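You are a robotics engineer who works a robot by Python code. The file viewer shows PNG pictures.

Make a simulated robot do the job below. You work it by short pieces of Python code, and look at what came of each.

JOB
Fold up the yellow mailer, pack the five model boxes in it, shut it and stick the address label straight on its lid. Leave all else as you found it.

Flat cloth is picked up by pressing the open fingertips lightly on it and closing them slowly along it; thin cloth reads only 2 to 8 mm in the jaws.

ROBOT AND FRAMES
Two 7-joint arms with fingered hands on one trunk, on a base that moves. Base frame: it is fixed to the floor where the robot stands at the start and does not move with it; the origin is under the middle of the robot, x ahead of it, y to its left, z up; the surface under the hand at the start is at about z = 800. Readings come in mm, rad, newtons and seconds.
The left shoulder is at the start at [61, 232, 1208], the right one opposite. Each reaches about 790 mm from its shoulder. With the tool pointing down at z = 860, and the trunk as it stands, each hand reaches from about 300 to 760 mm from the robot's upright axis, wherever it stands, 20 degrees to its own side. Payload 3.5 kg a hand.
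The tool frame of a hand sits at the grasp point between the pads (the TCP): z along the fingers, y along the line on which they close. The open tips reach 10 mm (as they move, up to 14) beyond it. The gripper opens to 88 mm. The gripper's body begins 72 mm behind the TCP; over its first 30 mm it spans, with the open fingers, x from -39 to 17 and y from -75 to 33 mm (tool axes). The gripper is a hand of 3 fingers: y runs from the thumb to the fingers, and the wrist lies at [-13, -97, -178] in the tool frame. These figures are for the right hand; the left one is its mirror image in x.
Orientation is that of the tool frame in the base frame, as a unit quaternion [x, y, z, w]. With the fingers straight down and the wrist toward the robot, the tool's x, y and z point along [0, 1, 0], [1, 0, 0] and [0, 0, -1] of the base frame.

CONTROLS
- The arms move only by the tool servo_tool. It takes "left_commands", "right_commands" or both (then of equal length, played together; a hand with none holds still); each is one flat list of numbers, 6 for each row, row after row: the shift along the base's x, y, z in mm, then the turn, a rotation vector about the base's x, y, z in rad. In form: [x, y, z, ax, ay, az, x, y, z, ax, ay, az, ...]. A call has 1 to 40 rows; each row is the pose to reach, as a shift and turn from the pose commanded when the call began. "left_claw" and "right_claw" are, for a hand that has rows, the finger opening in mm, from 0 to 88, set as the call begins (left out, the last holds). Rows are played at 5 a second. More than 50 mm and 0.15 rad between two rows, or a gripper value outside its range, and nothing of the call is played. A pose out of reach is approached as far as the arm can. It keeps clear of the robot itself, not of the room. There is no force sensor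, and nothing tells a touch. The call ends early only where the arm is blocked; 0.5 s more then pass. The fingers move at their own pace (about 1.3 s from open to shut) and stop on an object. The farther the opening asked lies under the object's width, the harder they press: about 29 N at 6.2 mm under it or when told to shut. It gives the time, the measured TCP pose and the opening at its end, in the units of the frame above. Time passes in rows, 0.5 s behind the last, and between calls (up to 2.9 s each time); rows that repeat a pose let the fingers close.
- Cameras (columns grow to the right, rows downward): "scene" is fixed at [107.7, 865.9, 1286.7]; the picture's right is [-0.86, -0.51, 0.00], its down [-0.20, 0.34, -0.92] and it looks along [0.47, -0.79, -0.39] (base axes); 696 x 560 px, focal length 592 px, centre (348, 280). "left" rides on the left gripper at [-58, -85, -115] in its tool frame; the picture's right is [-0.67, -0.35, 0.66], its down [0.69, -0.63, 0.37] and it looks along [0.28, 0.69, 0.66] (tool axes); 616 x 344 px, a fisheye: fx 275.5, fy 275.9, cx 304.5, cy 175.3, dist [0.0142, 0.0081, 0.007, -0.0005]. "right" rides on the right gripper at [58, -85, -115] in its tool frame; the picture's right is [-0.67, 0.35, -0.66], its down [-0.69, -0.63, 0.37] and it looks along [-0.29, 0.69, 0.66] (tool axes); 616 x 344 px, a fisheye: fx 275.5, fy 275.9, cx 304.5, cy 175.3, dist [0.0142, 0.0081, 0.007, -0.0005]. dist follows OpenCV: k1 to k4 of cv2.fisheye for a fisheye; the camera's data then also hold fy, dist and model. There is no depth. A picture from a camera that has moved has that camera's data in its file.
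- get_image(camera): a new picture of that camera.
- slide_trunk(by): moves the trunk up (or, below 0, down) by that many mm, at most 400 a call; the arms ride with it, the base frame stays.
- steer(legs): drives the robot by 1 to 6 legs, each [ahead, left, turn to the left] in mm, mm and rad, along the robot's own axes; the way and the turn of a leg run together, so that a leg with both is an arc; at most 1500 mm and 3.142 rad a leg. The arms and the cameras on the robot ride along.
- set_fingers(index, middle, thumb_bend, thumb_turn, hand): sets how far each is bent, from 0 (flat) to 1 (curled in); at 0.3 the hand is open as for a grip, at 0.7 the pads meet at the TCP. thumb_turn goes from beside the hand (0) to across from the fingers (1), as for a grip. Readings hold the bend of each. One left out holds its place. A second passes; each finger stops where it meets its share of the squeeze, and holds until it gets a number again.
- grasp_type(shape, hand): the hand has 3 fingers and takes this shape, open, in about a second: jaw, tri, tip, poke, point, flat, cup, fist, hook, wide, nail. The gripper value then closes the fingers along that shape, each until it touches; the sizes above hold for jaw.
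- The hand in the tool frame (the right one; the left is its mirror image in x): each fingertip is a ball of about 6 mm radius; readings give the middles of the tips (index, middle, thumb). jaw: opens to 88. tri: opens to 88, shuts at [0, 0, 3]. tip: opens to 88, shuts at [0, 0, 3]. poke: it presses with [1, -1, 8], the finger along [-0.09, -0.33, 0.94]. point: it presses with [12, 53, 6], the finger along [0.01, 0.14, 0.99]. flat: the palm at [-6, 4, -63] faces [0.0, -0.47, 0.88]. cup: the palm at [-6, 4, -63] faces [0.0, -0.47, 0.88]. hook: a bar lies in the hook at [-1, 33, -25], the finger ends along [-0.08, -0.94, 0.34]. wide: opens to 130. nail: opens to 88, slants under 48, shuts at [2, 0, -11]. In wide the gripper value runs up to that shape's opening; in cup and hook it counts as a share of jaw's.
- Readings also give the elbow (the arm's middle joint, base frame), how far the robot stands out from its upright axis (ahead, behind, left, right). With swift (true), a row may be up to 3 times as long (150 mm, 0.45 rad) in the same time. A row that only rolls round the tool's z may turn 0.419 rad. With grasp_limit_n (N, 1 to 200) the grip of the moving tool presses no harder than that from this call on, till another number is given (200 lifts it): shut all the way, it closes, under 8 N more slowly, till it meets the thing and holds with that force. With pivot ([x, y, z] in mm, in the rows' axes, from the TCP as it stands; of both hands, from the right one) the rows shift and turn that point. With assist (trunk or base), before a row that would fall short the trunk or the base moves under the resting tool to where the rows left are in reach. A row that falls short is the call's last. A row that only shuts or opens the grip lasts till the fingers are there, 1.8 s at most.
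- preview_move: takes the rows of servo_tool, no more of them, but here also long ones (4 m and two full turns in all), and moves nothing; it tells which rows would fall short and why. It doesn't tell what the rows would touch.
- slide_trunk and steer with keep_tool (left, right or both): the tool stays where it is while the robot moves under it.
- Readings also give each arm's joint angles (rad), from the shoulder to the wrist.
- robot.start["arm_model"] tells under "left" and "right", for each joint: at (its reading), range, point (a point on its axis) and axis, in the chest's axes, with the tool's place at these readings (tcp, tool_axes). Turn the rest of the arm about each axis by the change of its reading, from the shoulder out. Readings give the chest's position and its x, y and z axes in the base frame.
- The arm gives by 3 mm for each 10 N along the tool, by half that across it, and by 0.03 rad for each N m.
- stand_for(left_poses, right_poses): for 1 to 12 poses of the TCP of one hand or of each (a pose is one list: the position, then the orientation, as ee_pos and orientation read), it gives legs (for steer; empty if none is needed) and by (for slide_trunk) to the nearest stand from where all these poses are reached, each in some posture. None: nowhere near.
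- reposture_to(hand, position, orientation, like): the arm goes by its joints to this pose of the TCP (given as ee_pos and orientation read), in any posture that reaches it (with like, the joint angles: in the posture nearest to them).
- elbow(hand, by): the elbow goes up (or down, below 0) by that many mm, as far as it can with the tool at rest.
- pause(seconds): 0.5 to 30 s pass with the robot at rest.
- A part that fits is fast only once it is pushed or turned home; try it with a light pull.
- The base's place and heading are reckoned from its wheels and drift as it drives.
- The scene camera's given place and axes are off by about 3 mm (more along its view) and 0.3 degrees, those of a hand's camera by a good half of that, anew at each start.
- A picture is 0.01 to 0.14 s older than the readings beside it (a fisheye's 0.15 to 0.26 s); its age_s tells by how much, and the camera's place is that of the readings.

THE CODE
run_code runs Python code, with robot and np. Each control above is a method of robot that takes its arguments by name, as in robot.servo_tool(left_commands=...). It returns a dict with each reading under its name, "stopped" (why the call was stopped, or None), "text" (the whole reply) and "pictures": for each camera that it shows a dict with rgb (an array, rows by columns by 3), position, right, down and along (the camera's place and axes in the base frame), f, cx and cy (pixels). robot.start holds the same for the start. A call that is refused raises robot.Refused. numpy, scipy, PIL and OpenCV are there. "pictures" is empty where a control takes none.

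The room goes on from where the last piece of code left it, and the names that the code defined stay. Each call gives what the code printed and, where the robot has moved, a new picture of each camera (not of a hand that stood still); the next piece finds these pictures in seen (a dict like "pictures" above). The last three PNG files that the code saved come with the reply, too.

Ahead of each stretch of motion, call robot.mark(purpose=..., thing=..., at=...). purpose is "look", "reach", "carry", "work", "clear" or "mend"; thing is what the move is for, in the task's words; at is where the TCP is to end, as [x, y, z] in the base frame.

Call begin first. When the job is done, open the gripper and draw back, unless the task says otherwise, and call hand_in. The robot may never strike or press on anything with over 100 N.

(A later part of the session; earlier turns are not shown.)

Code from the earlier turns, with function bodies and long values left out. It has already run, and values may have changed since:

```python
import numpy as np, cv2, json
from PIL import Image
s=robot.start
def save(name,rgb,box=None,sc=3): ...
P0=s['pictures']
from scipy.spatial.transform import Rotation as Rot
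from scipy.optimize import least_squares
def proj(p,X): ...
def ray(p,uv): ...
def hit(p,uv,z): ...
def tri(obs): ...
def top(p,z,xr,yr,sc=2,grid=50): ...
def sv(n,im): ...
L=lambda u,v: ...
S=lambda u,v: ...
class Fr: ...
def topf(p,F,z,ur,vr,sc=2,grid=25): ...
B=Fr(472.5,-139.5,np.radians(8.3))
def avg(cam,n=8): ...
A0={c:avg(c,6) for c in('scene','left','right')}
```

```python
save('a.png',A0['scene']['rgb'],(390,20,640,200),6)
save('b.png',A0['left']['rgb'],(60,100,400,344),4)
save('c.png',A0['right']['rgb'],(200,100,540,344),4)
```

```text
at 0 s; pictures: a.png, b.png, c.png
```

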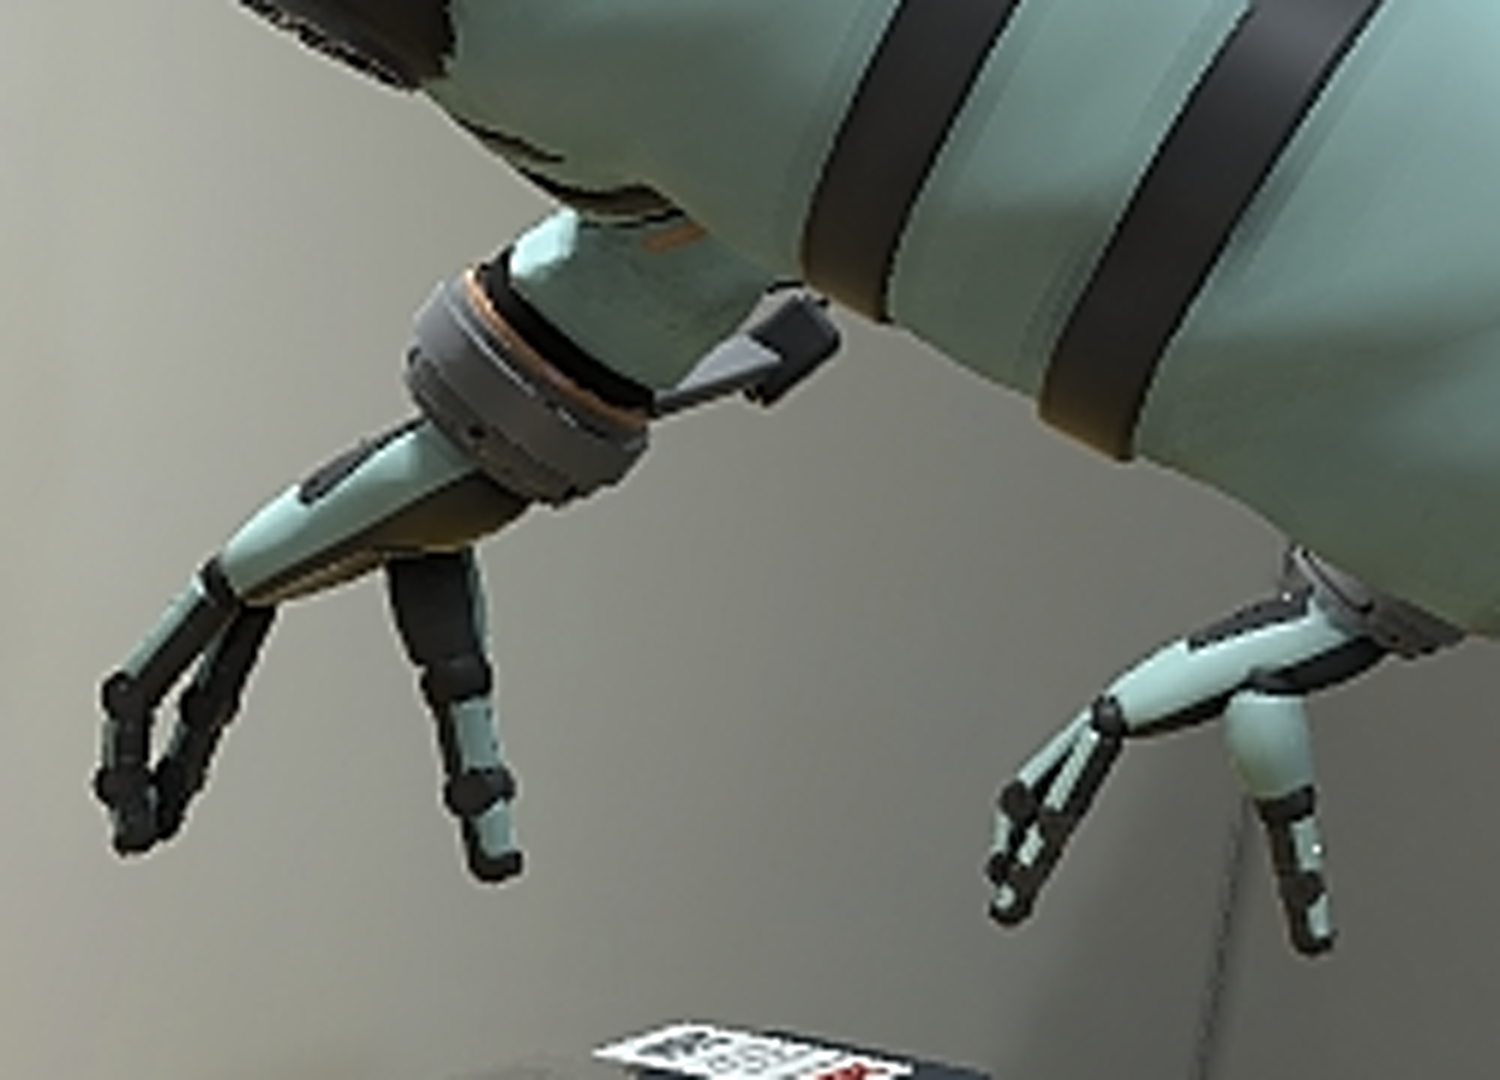

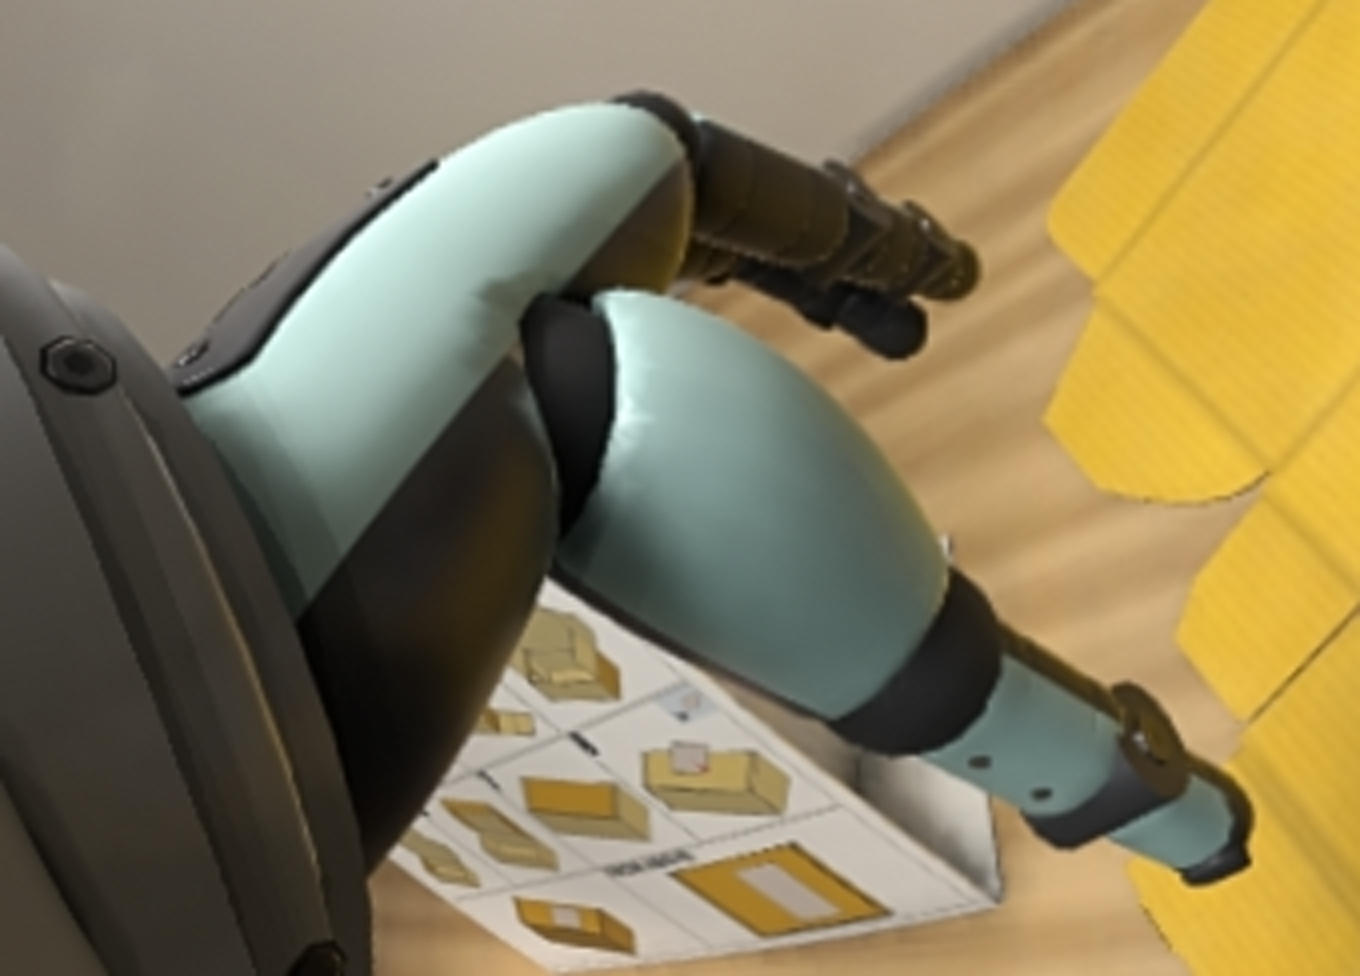

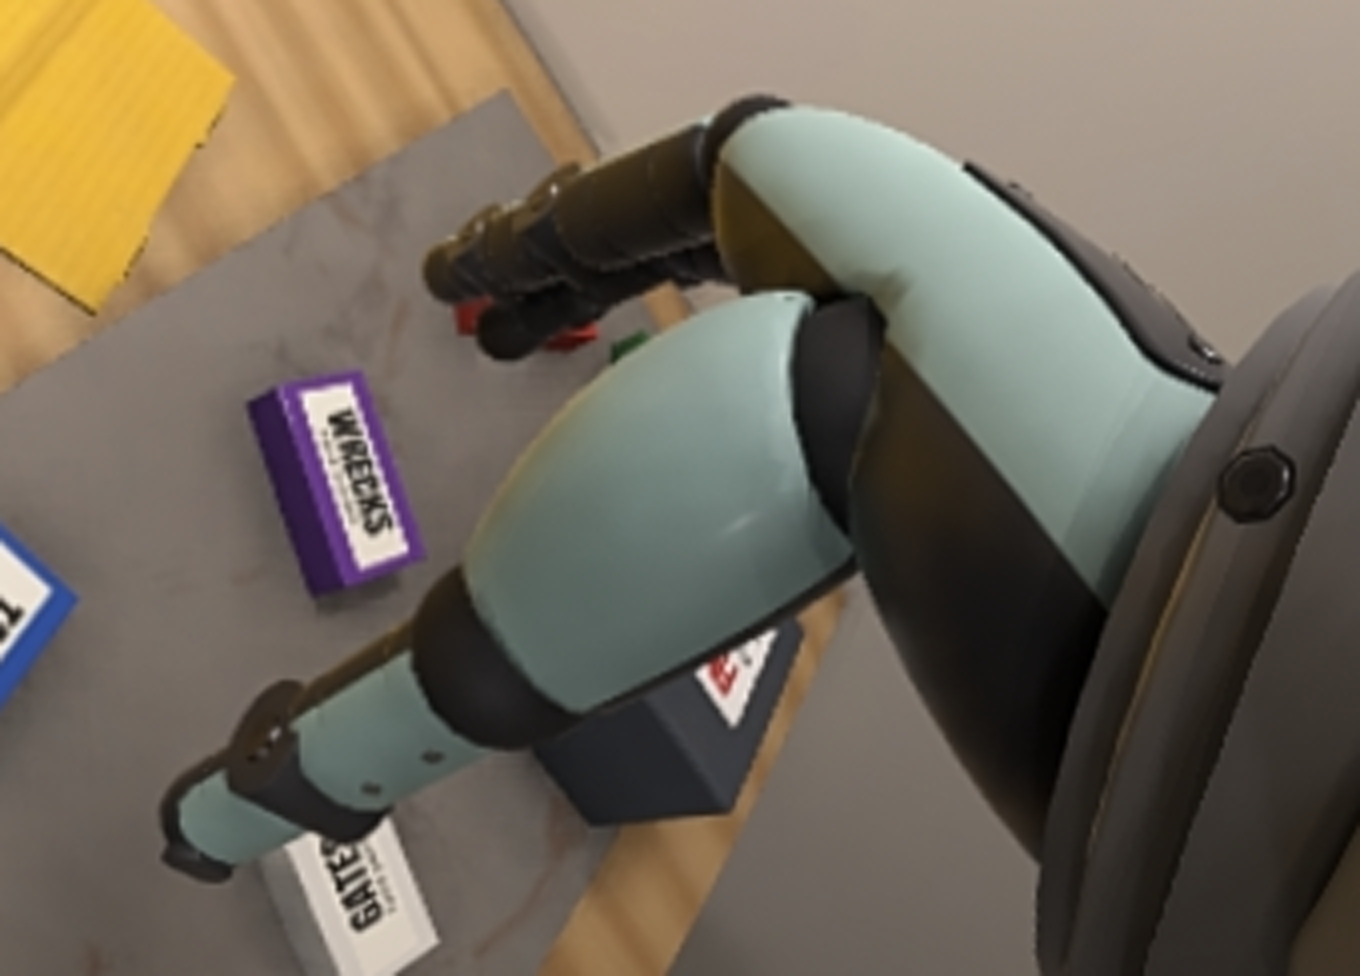

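```python
def pose(r,h): return np.array(r[h+'_ee_pos'],float),Rot.from_quat(r[h+'_orientation']).as_matrix()
def sideview(p,r,h,x0=0,sc=4):
    P,R=pose(r,h)
    ys=np.arange(100,-160,-1/sc); zs=np.arange(-220,30,1/sc)
    Y,Z=np.meshgrid(ys,zs); X=P+np.stack([np.full_like(Y,x0),Y,Z],-1)@R.T
    uv=proj(p,X).astype(np.float32); im=cv2.remap(p['rgb'],uv[...,0],uv[...,1],cv2.INTER_CUBIC)
    for y in range(-150,100,25):
        for z in range(-200,30,25):
            cv2.drawMarker(im,(int((100-y)*sc),int((z+220)*sc)),(255,0,0),cv2.MARKER_CROSS,6,1)
        cv2.putText(im,str(y),(int((100-y)*sc)-12,12),0,0.45,(255,0,0),1)
    for z in range(-200,30,25): cv2.putText(im,str(z),(2,int((z+220)*sc)+4),0,0.45,(255,0,0),1)
    for t in r[h+'_fingertips']: cv2.circle(im,(int((100-t[1])*sc),int((t[2]+220)*sc)),6*sc,(0,255,0),1)
    return im
sv('a.png',sideview(A0['scene'],s,'left',5)); sv('b.png',sideview(A0['scene'],s,'right',5))
AM=s['arm_model']
def fk(h,q,full=False):
    m=AM[h]; R=np.eye(3); t=np.zeros(3); pts=[]; axs=[]
    for i in range(7):
        p=np.array(m['point'][i]); a=np.array(m['axis'][i]); a=a/np.linalg.norm(a)
        pts.append(R@p+t); axs.append(R@a)
        Ri=Rot.from_rotvec(a*(q[i]-m['at'][i])).as_matrix()
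        t=t+R@(p-Ri@p); R=R@Ri
    P=R@np.array(m['tcp'])+t; RT=R@np.array(m['tool_axes']).T
    return (P,RT,np.array(pts),np.array(axs)) if full else (P,RT)
def chest(r): return np.array(r['chest position']),np.array(r['chest axes']).T
for h in('left','right'):
    c,Rc=chest(s); P,RT,pts,axs=fk(h,s[h+'_joint angles'],True)
    print(h,c+Rc@P,pose(s,h)[0]); print(np.round(c+pts@Rc.T)); print('tool-frame pts',np.round((pts-P)@RT),np.round(axs@RT,2))
```

```text
left [ 462.84935155  -47.4251005  1096.99788969] [ 465.1  -49.5 1094.4]
[[  40.  173. 1182.]
 [  60.  232. 1208.]
 [ 141.  244. 1247.]
 [ 335.  245. 1333.]
 [ 363.  154. 1322.]
 [ 365.  -35. 1275.]
 [ 399.  -35. 1231.]]
tool-frame pts [[ 220. -423.  -86.]
 [ 279. -402. -112.]
 [ 291. -321. -151.]
 [ 292. -127. -236.]
 [ 201.  -99. -225.]
 [  13.  -97. -178.]
 [  13.  -64. -134.]] [[-0.96 -0.03  0.29]
 [-0.26 -0.39 -0.89]
 [-0.14 -0.89  0.43]
 [ 0.23  0.39  0.89]
 [ 0.97 -0.01 -0.24]
 [ 0.3   0.35 -0.89]
 [ 0.   -0.6  -0.8 ]]
right [ 303.31300799 -438.95634673 1018.98870691] [ 305.2 -440.5 1017.4]
[[  40. -173. 1182.]
 [  48. -240. 1182.]
 [  34. -292. 1255.]
 [  22. -430. 1416.]
 [  89. -453. 1352.]
 [ 206. -451. 1197.]
 [ 239. -451. 1153.]]
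tool-frame pts [[ 266. -263. -164.]
 [ 199. -255. -164.]
 [ 147. -269. -237.]
 [   8. -281. -398.]
 [ -15. -213. -334.]
 [ -13.  -97. -178.]
 [ -13.  -64. -134.]] [[-0.96  0.03 -0.29]
 [-0.11 -0.96  0.26]
 [-0.57 -0.15 -0.81]
 [ 0.54  0.67 -0.51]
 [ 0.01  0.6   0.8 ]
 [ 0.28  0.96 -0.09]
 [ 0.    0.6   0.8 ]]
at 0 s; pictures: a.png, b.png
```

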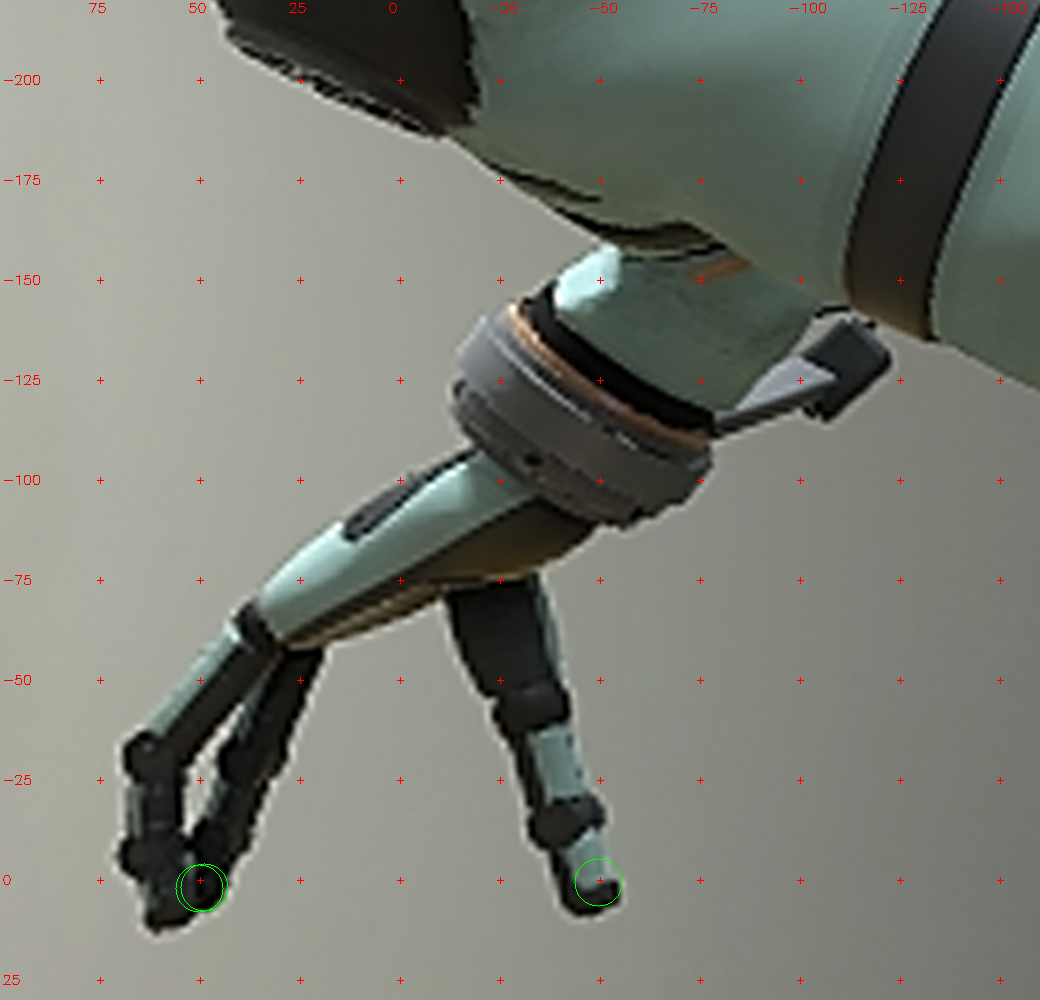

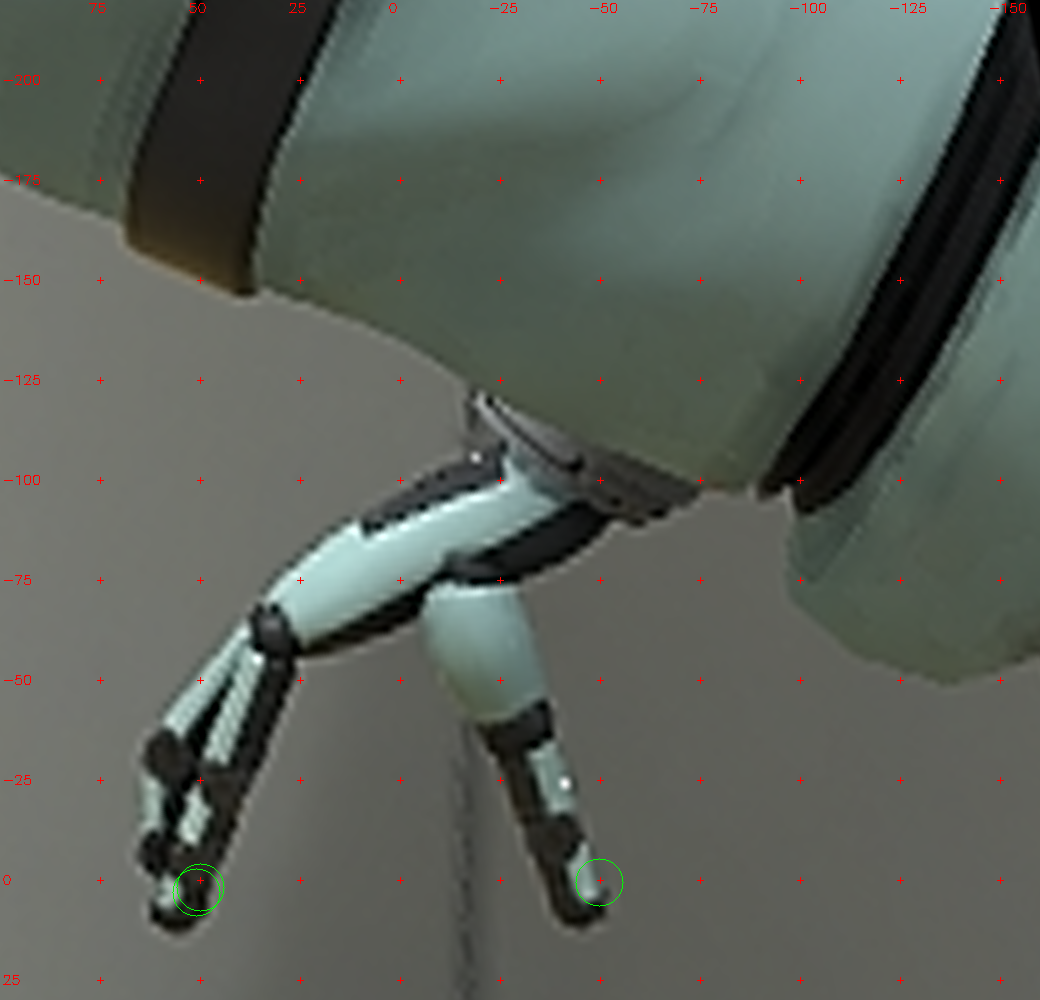

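```python
def rc2px(p,c,r): return proj(p,B.w(400-r/2.4,300-c/2.4,3))
obs={ # name: (model u,v) , left, right, scene
'sRB':[(987.5,863),(989,865),(966,849)],
'sRF':[(987.5,1059),(991,1058),(968,1046)],
'sLB':[(447.5,864),None,(438,854)],
'sLF':[(447.5,1059.5),(456,1061),(438,1047)],
'notch':[(718,1297),(726,1297),(705,1285)],
'cRB':[(998,770),(1000,774),(977,761)],
'cLB':[(438,772),None,(427,763)],
'cLF':[(437,1153),(447,1152),(428,1139)],
'cRF':[(1000,1150),(1003,1149),(974,1135)],
'inRB':[(1366,790),(1366,792),(1340,777)],
'wingR':[(1128,307),(1127,319),(1108,300)],
'lidR':[(975,240),(977,254),(953,238)],
'lidRB':[(976,601),(980,607),(955,592)],
'lidLB':[(462,601),None,(450,593)],
'inRF':[None,(1366,1131),(1342,1116)],
'earRF':[None,(1171,1277),(1148,1258)],
}
cams=('left','right','scene')
def adj(p,e):
    q=dict(p); Rc=np.array([p['right'],p['down'],p['along']]).T
    U,_,Vt=np.linalg.svd(Rc); Rc=U@Vt
    R2=Rc@Rot.from_rotvec(e[3:]).as_matrix(); q['position']=p['position']+Rc@e[:3]
    q['right'],q['down'],q['along']=R2.T; return q
names=list(obs); px={n:[None if o is None else rc2px(A0[c],*o) for o,c in zip(obs[n],cams)] for n in names}
x0=[]
for n in names:
    o=[o for o in obs[n] if o][0]; x0+=list(B.w(400-o[1]/2.4,300-o[0]/2.4,3)[:2])
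sig={'left':[1.7]*3+[0.003]*3,'right':[1.7]*3+[0.003]*3,'scene':[3,3,5]+[0.005]*3}
def res(x):
    z=x[0]; r=[(z-802)/2]
    for k,c in enumerate(cams):
        e=x[1+6*k:7+6*k]; r+=list(e/sig[c]); q=adj(A0[c],e)
        for i,n in enumerate(names):
            if px[n][k] is not None: r+=list((proj(q,[x[19+2*i],x[20+2*i],z])-px[n][k])/0.4)
    return np.array(r)
o=least_squares(res,np.r_[802,np.zeros(18),x0]); x=o.x
print('z',x[0],'cost',o.cost); E={c:x[1+6*k:7+6*k] for k,c in enumerate(cams)}
for c in cams: print(c,np.round(E[c][:3],1),np.round(np.degrees(E[c][3:]),2))
print('sd z',np.sqrt(np.linalg.inv(o.jac.T@o.jac)[0,0]))
for i,n in enumerate(names): print(n,np.round(B.l([x[19+2*i],x[20+2*i],x[0]]),1))
# card homography
pc=np.float32([[909,720],[1153,624],[1216,797],[977,910]]); 
Hm=cv2.getPerspectiveTransform(pc,np.float32([[78,119],[78,-119],[-78,-119],[-78,119]]))
print(cv2.perspectiveTransform(np.float32([[[1027,702],[1104,672],[1151,802],[1075,837]]]),Hm))
save('a.png',A0['scene']['rgb'],(210,325,320,415),12)
save('b.png',A0['scene']['rgb'],(440,175,610,280),9)
```

```text
z 802.7363151993055 cost 9.311021725237675
left [ 1.2 -0.5  1.9] [-0.11  0.03 -0.04]
right [ 0.2 -0.2 -1.6] [ 0.06 -0.01  0.05]
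scene [ 0.5  0.5 -2.6] [ 0.1   0.25 -0.05]
sd z 1.3809076359726606
sRB [  41.  -111.     2.7]
sRF [ -40.5 -111.6    2.7]
sLB [ 39.9 112.6   2.7]
sLF [-41.1 112.6   2.7]
notch [-140.1   -0.2    2.7]
cRB [  79.  -115.5    2.7]
cLB [ 78.1 116.7   2.7]
cLF [-79.6 116.7   2.7]
cRF [ -78.2 -116.6    2.7]
inRB [  71.3 -268.5    2.7]
wingR [ 270.8 -168.9    2.7]
lidR [ 298.1 -105.5    2.7]
lidRB [ 149.4 -106.6    2.7]
lidLB [149.1 106.8   2.7]
inRF [ -70.8 -268.7    2.7]
earRF [-131.3 -187.     2.7]
[[[ 56.63338   17.995228]
  [ 55.77676  -58.28148 ]
  [-58.71314  -58.150818]
  [-58.590183  18.57835 ]]]
at 0 s; pictures: a.png, b.png
```

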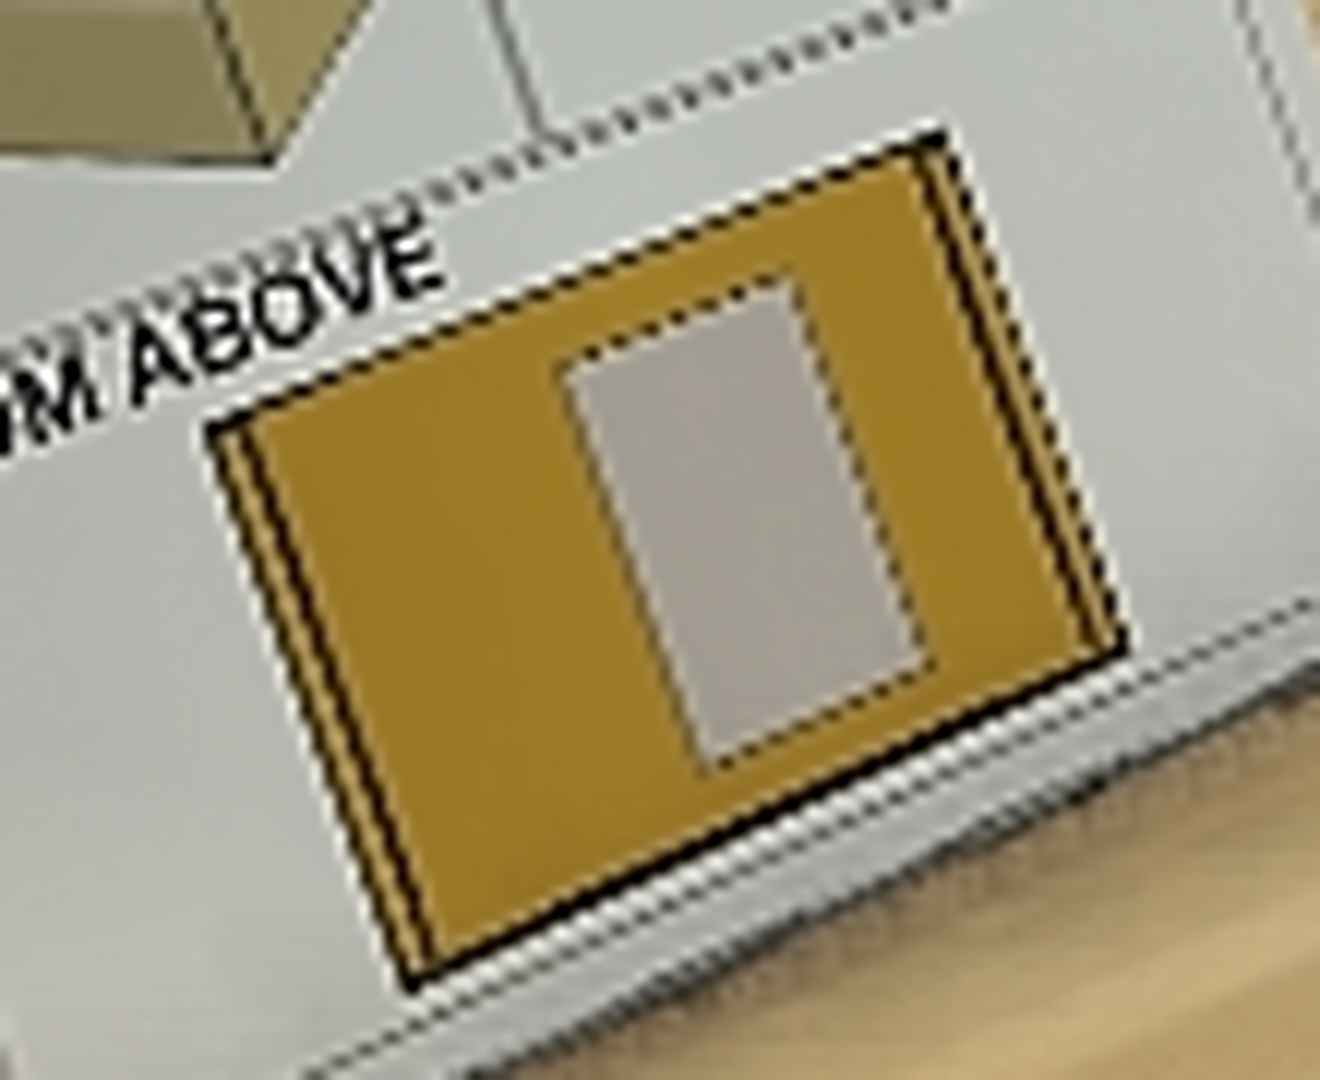

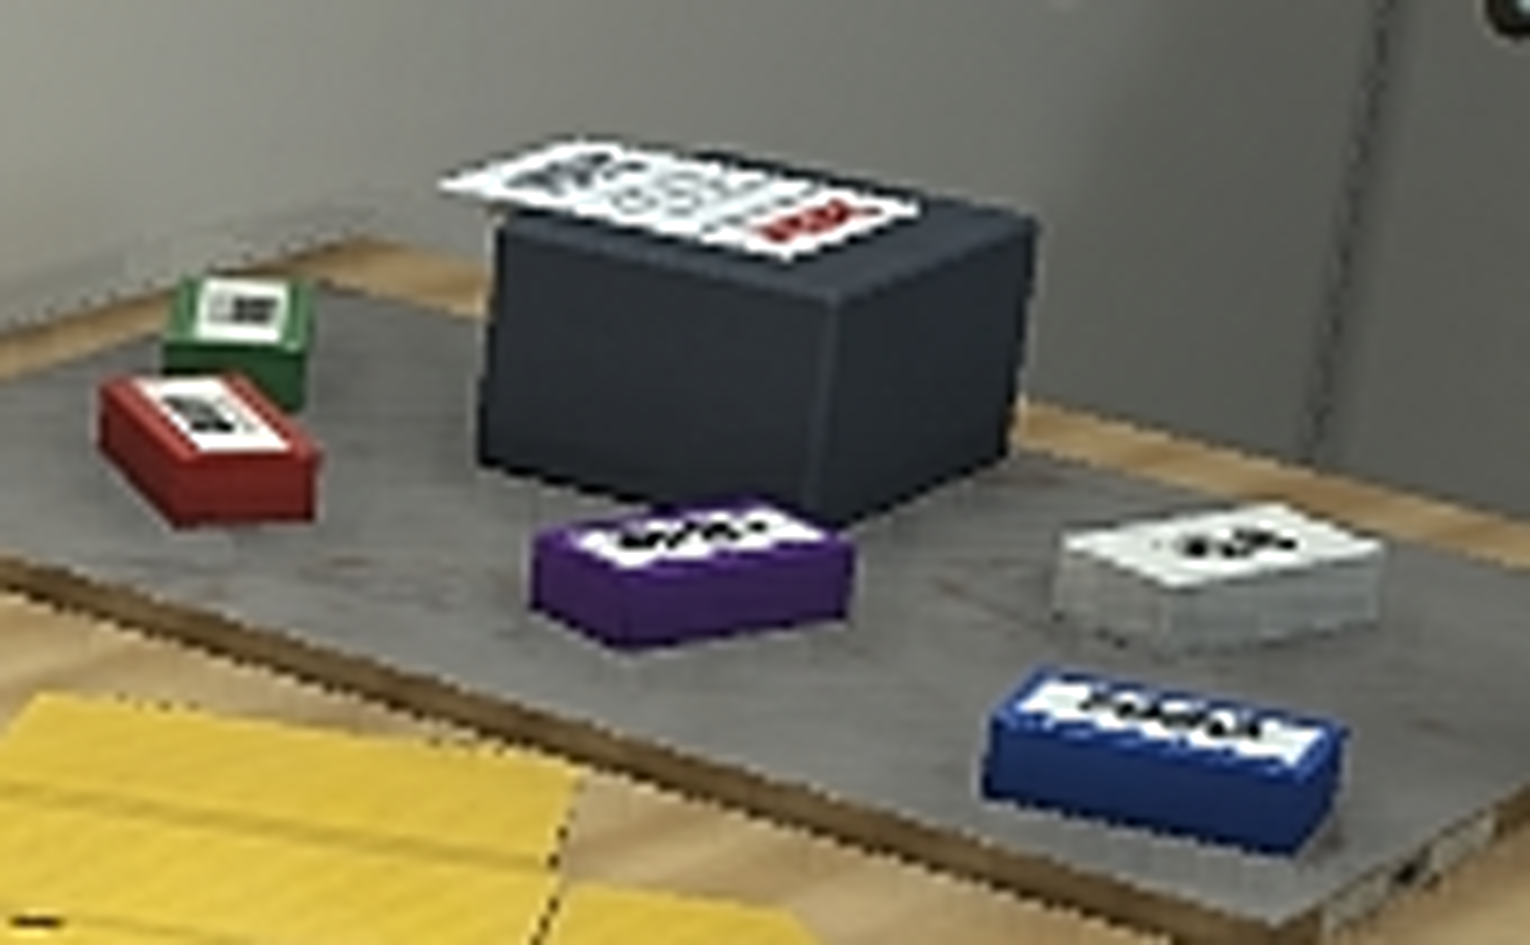

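```python
B=Fr(472.2,-138.9,np.radians(8.5),800.5)
R0=np.array([[0,1,0],[1,0,0],[0,0,-1.]]).T
def ori(yaw=0,tilt=0,roll=0,F=None):
    F=F or B
    return Rot.from_euler('z',F.a+np.radians(yaw)).as_matrix()@R0@Rot.from_euler('x',-np.radians(tilt)).as_matrix()@Rot.from_euler('y',np.radians(roll)).as_matrix()
CMD={h:pose(s,h) for h in('left','right')}
ST={'r':s}
def dense(start,wps,v,w,blend):
    # waypoints (P,R[,speed]); returns poses, one for each row
    pts=[start]+[(np.array(q[0],float),q[1]) for q in wps]; sp=[(q[2] if len(q)>2 else v) for q in wps]
    T=[0]
    for i in range(len(wps)):
        d=np.linalg.norm(pts[i+1][0]-pts[i][0]); a=Rot.from_matrix(pts[i+1][1]@pts[i][1].T).magnitude()
        T.append(T[-1]+max(d/sp[i],a/w,1e-6))
    return pts,np.array(T)
def at_t(pts,T,t):
    t=min(max(t,0),T[-1]); i=min(np.searchsorted(T,t,side='right')-1,len(T)-2); f=(t-T[i])/(T[i+1]-T[i])
    rv=Rot.from_matrix(pts[i+1][1]@pts[i][1].T).as_rotvec()
    return pts[i][0]*(1-f)+pts[i+1][0]*f, Rot.from_rotvec(rv*f).as_matrix()@pts[i][1]
def path(h,wps,v=35,w=0.13,n=None,start=None):
    pts,T=dense(start or CMD[h],wps,v,w,0); N=max(int(np.ceil(T[-1]-1e-6)),1)
    if n: N=max(N,n)
    return [at_t(pts,T,T[-1]*(k+1)/N) for k in range(N)]
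def rows(h,ps):
    P,R=CMD[h]; return [float(x) for p,r in ps for x in np.r_[p-P,Rot.from_matrix(r@R.T).as_rotvec()]]
def pad(l,r):
    n=max(len(l or []),len(r or []))
    return (l and l+[l[-1]]*(n-len(l))),(r and r+[r[-1]]*(n-len(r)))
def prev(l=None,r=None):
    l,r=pad(l,r); kw={}
    if l: kw['left_commands']=rows('left',l)
    if r: kw['right_commands']=rows('right',r)
    o=robot.preview_move(**kw); print(o['text']); return o
def show(o,F=None):
    F=F or B
    print('t',o['clock'],'stopped',o['stopped'])
    for h in('left','right'):
        P,R=pose(o,h); e=Rot.from_matrix(R@CMD[h][1].T).as_rotvec()
        print(h,'tcp(box)',np.round(F.l(P),1),'err',np.round((P-CMD[h][0])@F.R,1),np.round(np.degrees(e@F.R),1),'w',o[h+'_grip_width'],o[h+'_shape'],o[h+'_bend'])
        print('   tips tool',o[h+'_fingertips'],'box',np.round(F.l(P+np.array(o[h+'_fingertips'])@R.T),1).tolist())
        print('   q',o[h+'_joint angles'],'elbow',o[h+'_elbow'])
    print('chest',o['chest position'],o['robot x, y, heading'])
LOG=[]
def go(l=None,r=None,lc=None,rc=None,quiet=False,**kw):
    l,r=pad(l,r)
    if l: kw['left_commands']=rows('left',l)
    if r: kw['right_commands']=rows('right',r)
    if lc is not None: kw['left_claw']=lc
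    if rc is not None: kw['right_claw']=rc
    o=robot.servo_tool(**kw); ST['r']=o; LOG.append(o)
    if l: CMD['left']=l[-1]
    if r: CMD['right']=r[-1]
    if o['stopped']: print('STOPPED',o['text'])
    if not quiet: show(o)
    return o
def do(f,**kw):
    o=getattr(robot,f)(**kw); ST['r']=o; LOG.append(o); show(o); return o
def mark(p,t,P): robot.mark(purpose=p,thing=t,at=[float(x) for x in P])
def pic(c,n=3): return adj(avg(c,n),E[c])
def tcp(pt,R,tip): return np.array(pt)-R@np.array(tip,float),R
Rh=ori(75)
hold=(B.w(22,-45,10),Rh)
pr=path('right',[(hold[0]+[0,0,90],Rh),(hold[0]+[0,0,15],Rh)])
Rl=ori(-35,20)
pl=path('left',[tcp(B.w(-175,100,50),Rl,(0,-25,-8)),tcp(B.w(-170,95,0),Rl,(0,-25,-8))])
print(len(pl),len(pr)); o=prev(pl,pr); print(o.keys())
```

```text
10 14
left hand would fall short: row 6, 7, 8, 9, 10, 11, 12, 13, 14 (row 6: the arm would meet the robot's body; short by 14.0 mm and 0.035 rad; another posture of the arm reaches the last pose; with assist the robot looks for a place from which the rows are in reach)
left fingertips at the last pose, as now bent (base frame): [[352.0, -105.0, 818.0], [359.0, -93.0, 818.0], [271.0, -59.0, 785.0]]
right fingertips at the last pose, as now bent (base frame): [[500.0, -129.0, 824.0], [514.0, -130.0, 823.0], [494.0, -228.0, 825.0]]
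dict_keys(['stopped', 'text', 'left hand would fall short', 'left fingertips at the last pose, as now bent (base frame)', 'right fingertips at the last pose, as now bent (base frame)', 'pictures'])
at 0 s; pictures: scene
```

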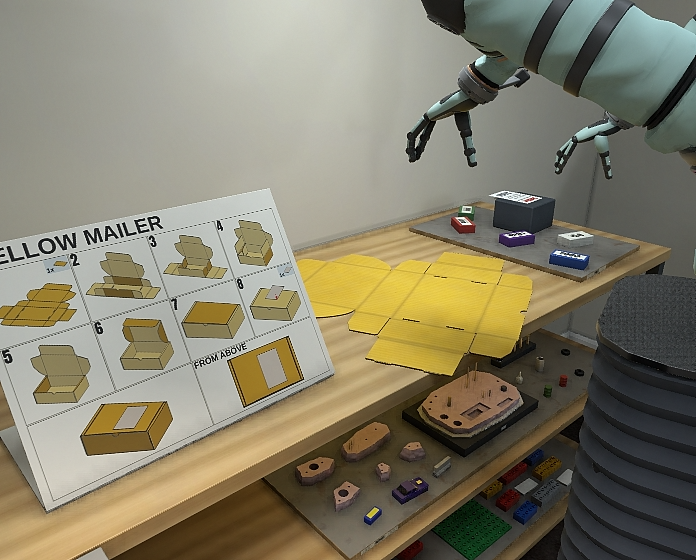

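```python
def pv(l=None,r=None):
    l,r=pad(l,r); kw={}
    if l: kw['left_commands']=rows('left',l)
    if r: kw['right_commands']=rows('right',r)
    t=robot.preview_move(**kw)['text']; return ' | '.join(x for x in t.split('\n') if 'fingertips' not in x)
for yaw in(-20,-35,-50,-65,-80):
  for tilt in(0,10,20):
    Rl=ori(yaw,tilt)
    pl=path('left',[tcp(B.w(-170,100,80),Rl,(0,-25,-8)),tcp(B.w(-165,100,0),Rl,(0,-25,-8))])
    print(yaw,tilt,len(pl),pv(pl)[:260])
```

```text
-20 0 10 every row is in reach
-20 10 10 left hand would fall short: row 8, 9, 10 (row 8: the arm would meet the robot's body; short by 12.0 mm and 0.0 rad; another posture of the arm reaches the last pose; with assist the robot looks for a place from which the rows are in reach)
-20 20 10 left hand would fall short: row 7, 8, 9, 10 (row 7: the arm would meet the robot's body; short by 35.0 mm and 0.052 rad; another posture of the arm reaches the last pose; with assist the robot looks for a place from which the rows are in reach)
-35 0 11 left hand would fall short: row 10, 11 (row 10: the arm would meet the robot's body; short by 11.0 mm and 0.0 rad; another posture of the arm reaches the last pose; with assist the robot looks for a place from which the rows are in reach)
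-35 10 10 left hand would fall short: row 7, 8, 9, 10 (row 7: the arm would meet the robot's body; short by 21.0 mm and 0.035 rad; another posture of the arm reaches the last pose; with assist the robot looks for a place from which the rows are in reach)
-35 20 10 left hand would fall short: row 6, 7, 8, 9, 10 (row 6: the arm would meet the robot's body; short by 24.0 mm and 0.052 rad; another posture of the arm reaches the last pose; with assist the robot looks for a place from which the rows are in reach)
-50 0 11 left hand would fall short: row 9, 10, 11 (row 9: joint 5 at its end (1 is at the shoulder); short by 31.0 mm and 0.052 rad; another posture of the arm reaches the last pose; with assist the robot looks for a place from which the rows are in reach)
-50 10 10 left hand would fall short: row 6, 7, 8, 9, 10 (row 6: joint 5 at its end (1 is at the shoulder); short by 13.0 mm and 0.035 rad; another posture of the arm reaches the last pose; with assist the robot looks for a place from which the rows are in reach)
-50 20 10 left hand would fall short: row 5, 6, 7, 8, 9, 10 (row 5: joint 5 at its end (1 is at the shoulder); short by 16.0 mm and 0.052 rad; another posture of the arm reaches the last pose; with assist the robot looks for a place from which the rows are in reach)
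-65 0 11 left hand would fall short: row 8, 9, 10, 11 (row 8: joint 5 at its end (1 is at the shoulder); short by 3.0 mm and 0.017 rad; another posture of the arm reaches the last pose; with assist the robot looks for a place from which the rows are in reach)
-65 10 11 left hand would fall short: row 6, 7, 8, 9, 10, 11 (row 6: joint 5 at its end (1 is at the shoulder); short by 13.0 mm and 0.052 rad; another posture of the arm reaches the last pose; with assist the robot looks for a place from which the rows are in reach)
-65 20 11 left hand would fall short: row 5, 6, 7, 8, 9, 10, 11 (row 5: joint 5 at its end (1 is at the shoulder); short by 14.0 mm and 0.052 rad; another posture of the arm reaches the last pose; with assist the robot looks for a place from which the rows are in reach)
-80 0 12 every row is in reach
-80 10 12 left hand would fall short: row 7, 8, 9, 10, 11, 12 (row 7: joint 5 at its end (1 is at the shoulder); short by 13.0 mm and 0.052 rad; another posture of the arm reaches the last pose; with assist the robot looks for a place from which the rows are in reach)
-80 20 13 left hand would fall short: row 6, 7, 8, 9, 10, 11, 12, 13 (row 6: joint 5 at its end (1 is at the shoulder); short by 14.0 mm and 0.07 rad; another posture of the arm reaches the last pose; with assist the robot looks for a place from which the rows are in re
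at 0 s; pictures: scene
```

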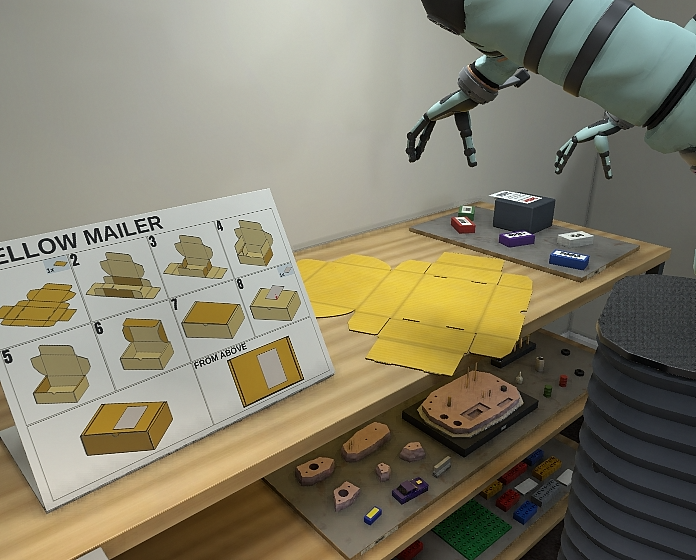

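```python
def ik(h,P,R,q0,r=None,elz=None,it=100):
    c,Rc=chest(r or ST['r']); Pt=Rc.T@(P-c); Rt=Rc.T@R; rg=np.array(AM[h]['range']); q=np.array(q0,float)
    for _ in range(it):
        p,rt,pts,ax=fk(h,q,True)
        e=np.r_[(Pt-p)/200,Rot.from_matrix(Rt@rt.T).as_rotvec()]
        J=np.vstack([np.cross(ax,p-pts).T/200,ax.T])
        if np.abs(e).max()<1e-3: break
        dq=J.T@np.linalg.solve(J@J.T+0.002*np.eye(6),e); dq*=min(1,0.3/np.abs(dq).max())
        q=np.clip(q+dq,rg[:,0],rg[:,1])
    return q,np.abs(e).max()<2e-3,c+pts@Rc.T
rng=np.random.default_rng(0)
def sols(h,P,R,n=30):
    rg=np.array(AM[h]['range']); out=[]
    for _ in range(n):
        q,ok,pts=ik(h,P,R,rng.uniform(rg[:,0],rg[:,1]),it=50)
        if ok: out.append((q,pts[3]))
    return out
def summary(h,P,R,n=40):
    o=sols(h,P,R,n); sg=1 if h=='left' else -1
    for b in(1,-1):
        c=[(q,e) for q,e in o if q[5]*b>0 and e[1]*sg>200]
        c.sort(key=lambda t:t[1][2])
        for q,e in ([c[0],c[len(c)//2],c[-1]] if c else []): print('  ',b,np.round(q,2),np.round(e))
for nm,(P,R) in {'front':tcp(B.w(-165,100,0),ori(-35,20),(0,-25,-8)),'front-65':tcp(B.w(-165,100,0),ori(-65,20),(0,-25,-8)),'side':tcp(B.w(0,275,0),ori(-90,20),(0,-25,-8)),'ear':tcp(B.w(110,190,0),ori(-90,20),(0,-25,-8)),'hold':(B.w(0,40,8),ori(-60))}.items():
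    print(nm); summary('left',P,R)
```

```text
front
   1 [ 0.22  0.19 -1.13  1.98  2.24  1.34 -2.67] [ 92. 269. 884.]
   1 [ 0.22  0.19 -1.13  1.98  2.24  1.34 -2.67] [ 92. 269. 884.]
   1 [ 0.22  0.19 -1.13  1.98  2.24  1.34 -2.67] [ 92. 269. 884.]
   -1 [-0.09 -0.01 -0.91  1.97 -0.25 -1.08  0.73] [ -1. 214. 883.]
   -1 [ 1.05  0.3  -1.78  1.99  0.36 -1.8   2.31] [ 300.  257. 1009.]
   -1 [ 1.05  0.3  -1.78  1.99  0.36 -1.8   2.31] [ 300.  257. 1009.]
front-65
   -1 [ 0.04  0.11 -0.79  1.99  0.49 -1.04  0.07] [ 43. 253. 879.]
   -1 [ 1.47  0.33 -2.12  2.    0.03 -1.19  2.34] [ 354.  233. 1120.]
   -1 [ 1.55  0.28 -2.18  2.    0.04 -1.22  2.47] [ 357.  213. 1137.]
side
   1 [ 0.33  0.06  0.11  1.59 -2.75  1.95  1.21] [141. 253. 895.]
   1 [ 1.33  0.94 -1.96  1.61  0.29  0.44  0.64] [ 304.  410. 1148.]
   1 [ 1.4   0.92 -2.06  1.61  0.47  0.48  0.49] [ 313.  400. 1159.]
   -1 [ 0.33  0.13  0.04  1.59  1.68 -1.85 -0.67] [141. 272. 896.]
   -1 [ 1.08  0.99 -1.57  1.62  2.86 -0.44 -1.64] [ 272.  434. 1104.]
   -1 [ 1.68  0.67 -2.57  1.6  -1.63 -0.84 -2.73] [ 351.  323. 1206.]
ear
   1 [ 0.8   0.15 -0.12  0.9  -2.35  1.48  1.33] [267. 247. 970.]
   1 [ 1.11  0.54 -1.3   0.91 -0.9   0.85  1.36] [ 318.  317. 1056.]
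   1 [ 1.58  0.35 -2.57  0.9   0.81  0.99  0.53] [ 360.  239. 1149.]
   -1 [ 0.88  0.37 -0.62  0.9   2.03 -1.18 -1.03] [285. 293. 997.]
   -1 [ 1.33  0.54 -1.83  0.91 -2.86 -0.77 -1.73] [ 342.  301. 1105.]
   -1 [ 1.34  0.54 -1.85  0.91 -2.83 -0.77 -1.74] [ 343.  300. 1106.]
hold
   1 [ 1.02  0.27 -1.15  1.42 -2.76  1.1  -3.  ] [ 303.  247. 1012.]
   1 [ 1.12  0.31 -1.29  1.42 -2.68  1.   -2.85] [ 320.  250. 1038.]
   1 [ 1.23  0.34 -1.43  1.42 -2.6   0.9  -2.7 ] [ 335.  248. 1067.]
   -1 [ 1.43  0.34 -1.69  1.42  1.01 -0.72  1.1 ] [ 353.  233. 1117.]
   -1 [ 1.43  0.34 -1.69  1.42  1.01 -0.72  1.1 ] [ 353.  233. 1117.]
   -1 [ 1.43  0.34 -1.69  1.42  1.01 -0.72  1.1 ] [ 353.  233. 1117.]
at 0 s; pictures: none, as the robot has not moved
```

```python
mark('reach','front wall of the mailer',B.w(-160,100,10))
o=do('grasp_type',shape='nail',hand='left')
sv('a.png',sideview(pic('scene'),o,'left',0)); save('b.png',pic('left')['rgb'],(60,100,400,344),4)
```

```text
t 0.9 stopped None
left tcp(box) [  6.1  89.1 293.9] err [-0.1 -0.4  0. ] [0. 0. 0.] w 88.1 nail [0.31, 0.9, 0.33, 0.97]
   tips tool [[0.2, 48.6, 2.1], [8.0, -2.7, -35.5], [-0.4, -49.5, 0.7]] box [[54.2, 82.1, 291.8], [4.6, 97.3, 329.4], [-42.9, 96.0, 293.2]]
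   q [2.065, 0.586, -1.538, 1.798, -2.316, 1.635, -1.922] elbow [336.3, 246.6, 1331.6]
right tcp(box) [-209.7 -273.3  217.3] err [0.  0.3 0.4] [0. 0. 0.] w 87.8 jaw [0.3, 0.3, 0.3, 0.97]
   tips tool [[4.7, 50.0, 1.8], [-9.3, 50.9, 3.0], [-0.4, -49.8, 0.6]] box [[-159.6, -276.0, 215.4], [-160.7, -290.0, 214.2], [-259.0, -266.3, 216.8]]
   q [0.38, 2.552, -0.988, 2.409, 0.253, -0.01, 1.894] elbow [20.7, -429.8, 1412.8]
chest [2.7, -1.9, 1184.4] [-1.4, 4.1, 0.002]
at 1 s; pictures: scene, a.png, b.png
```

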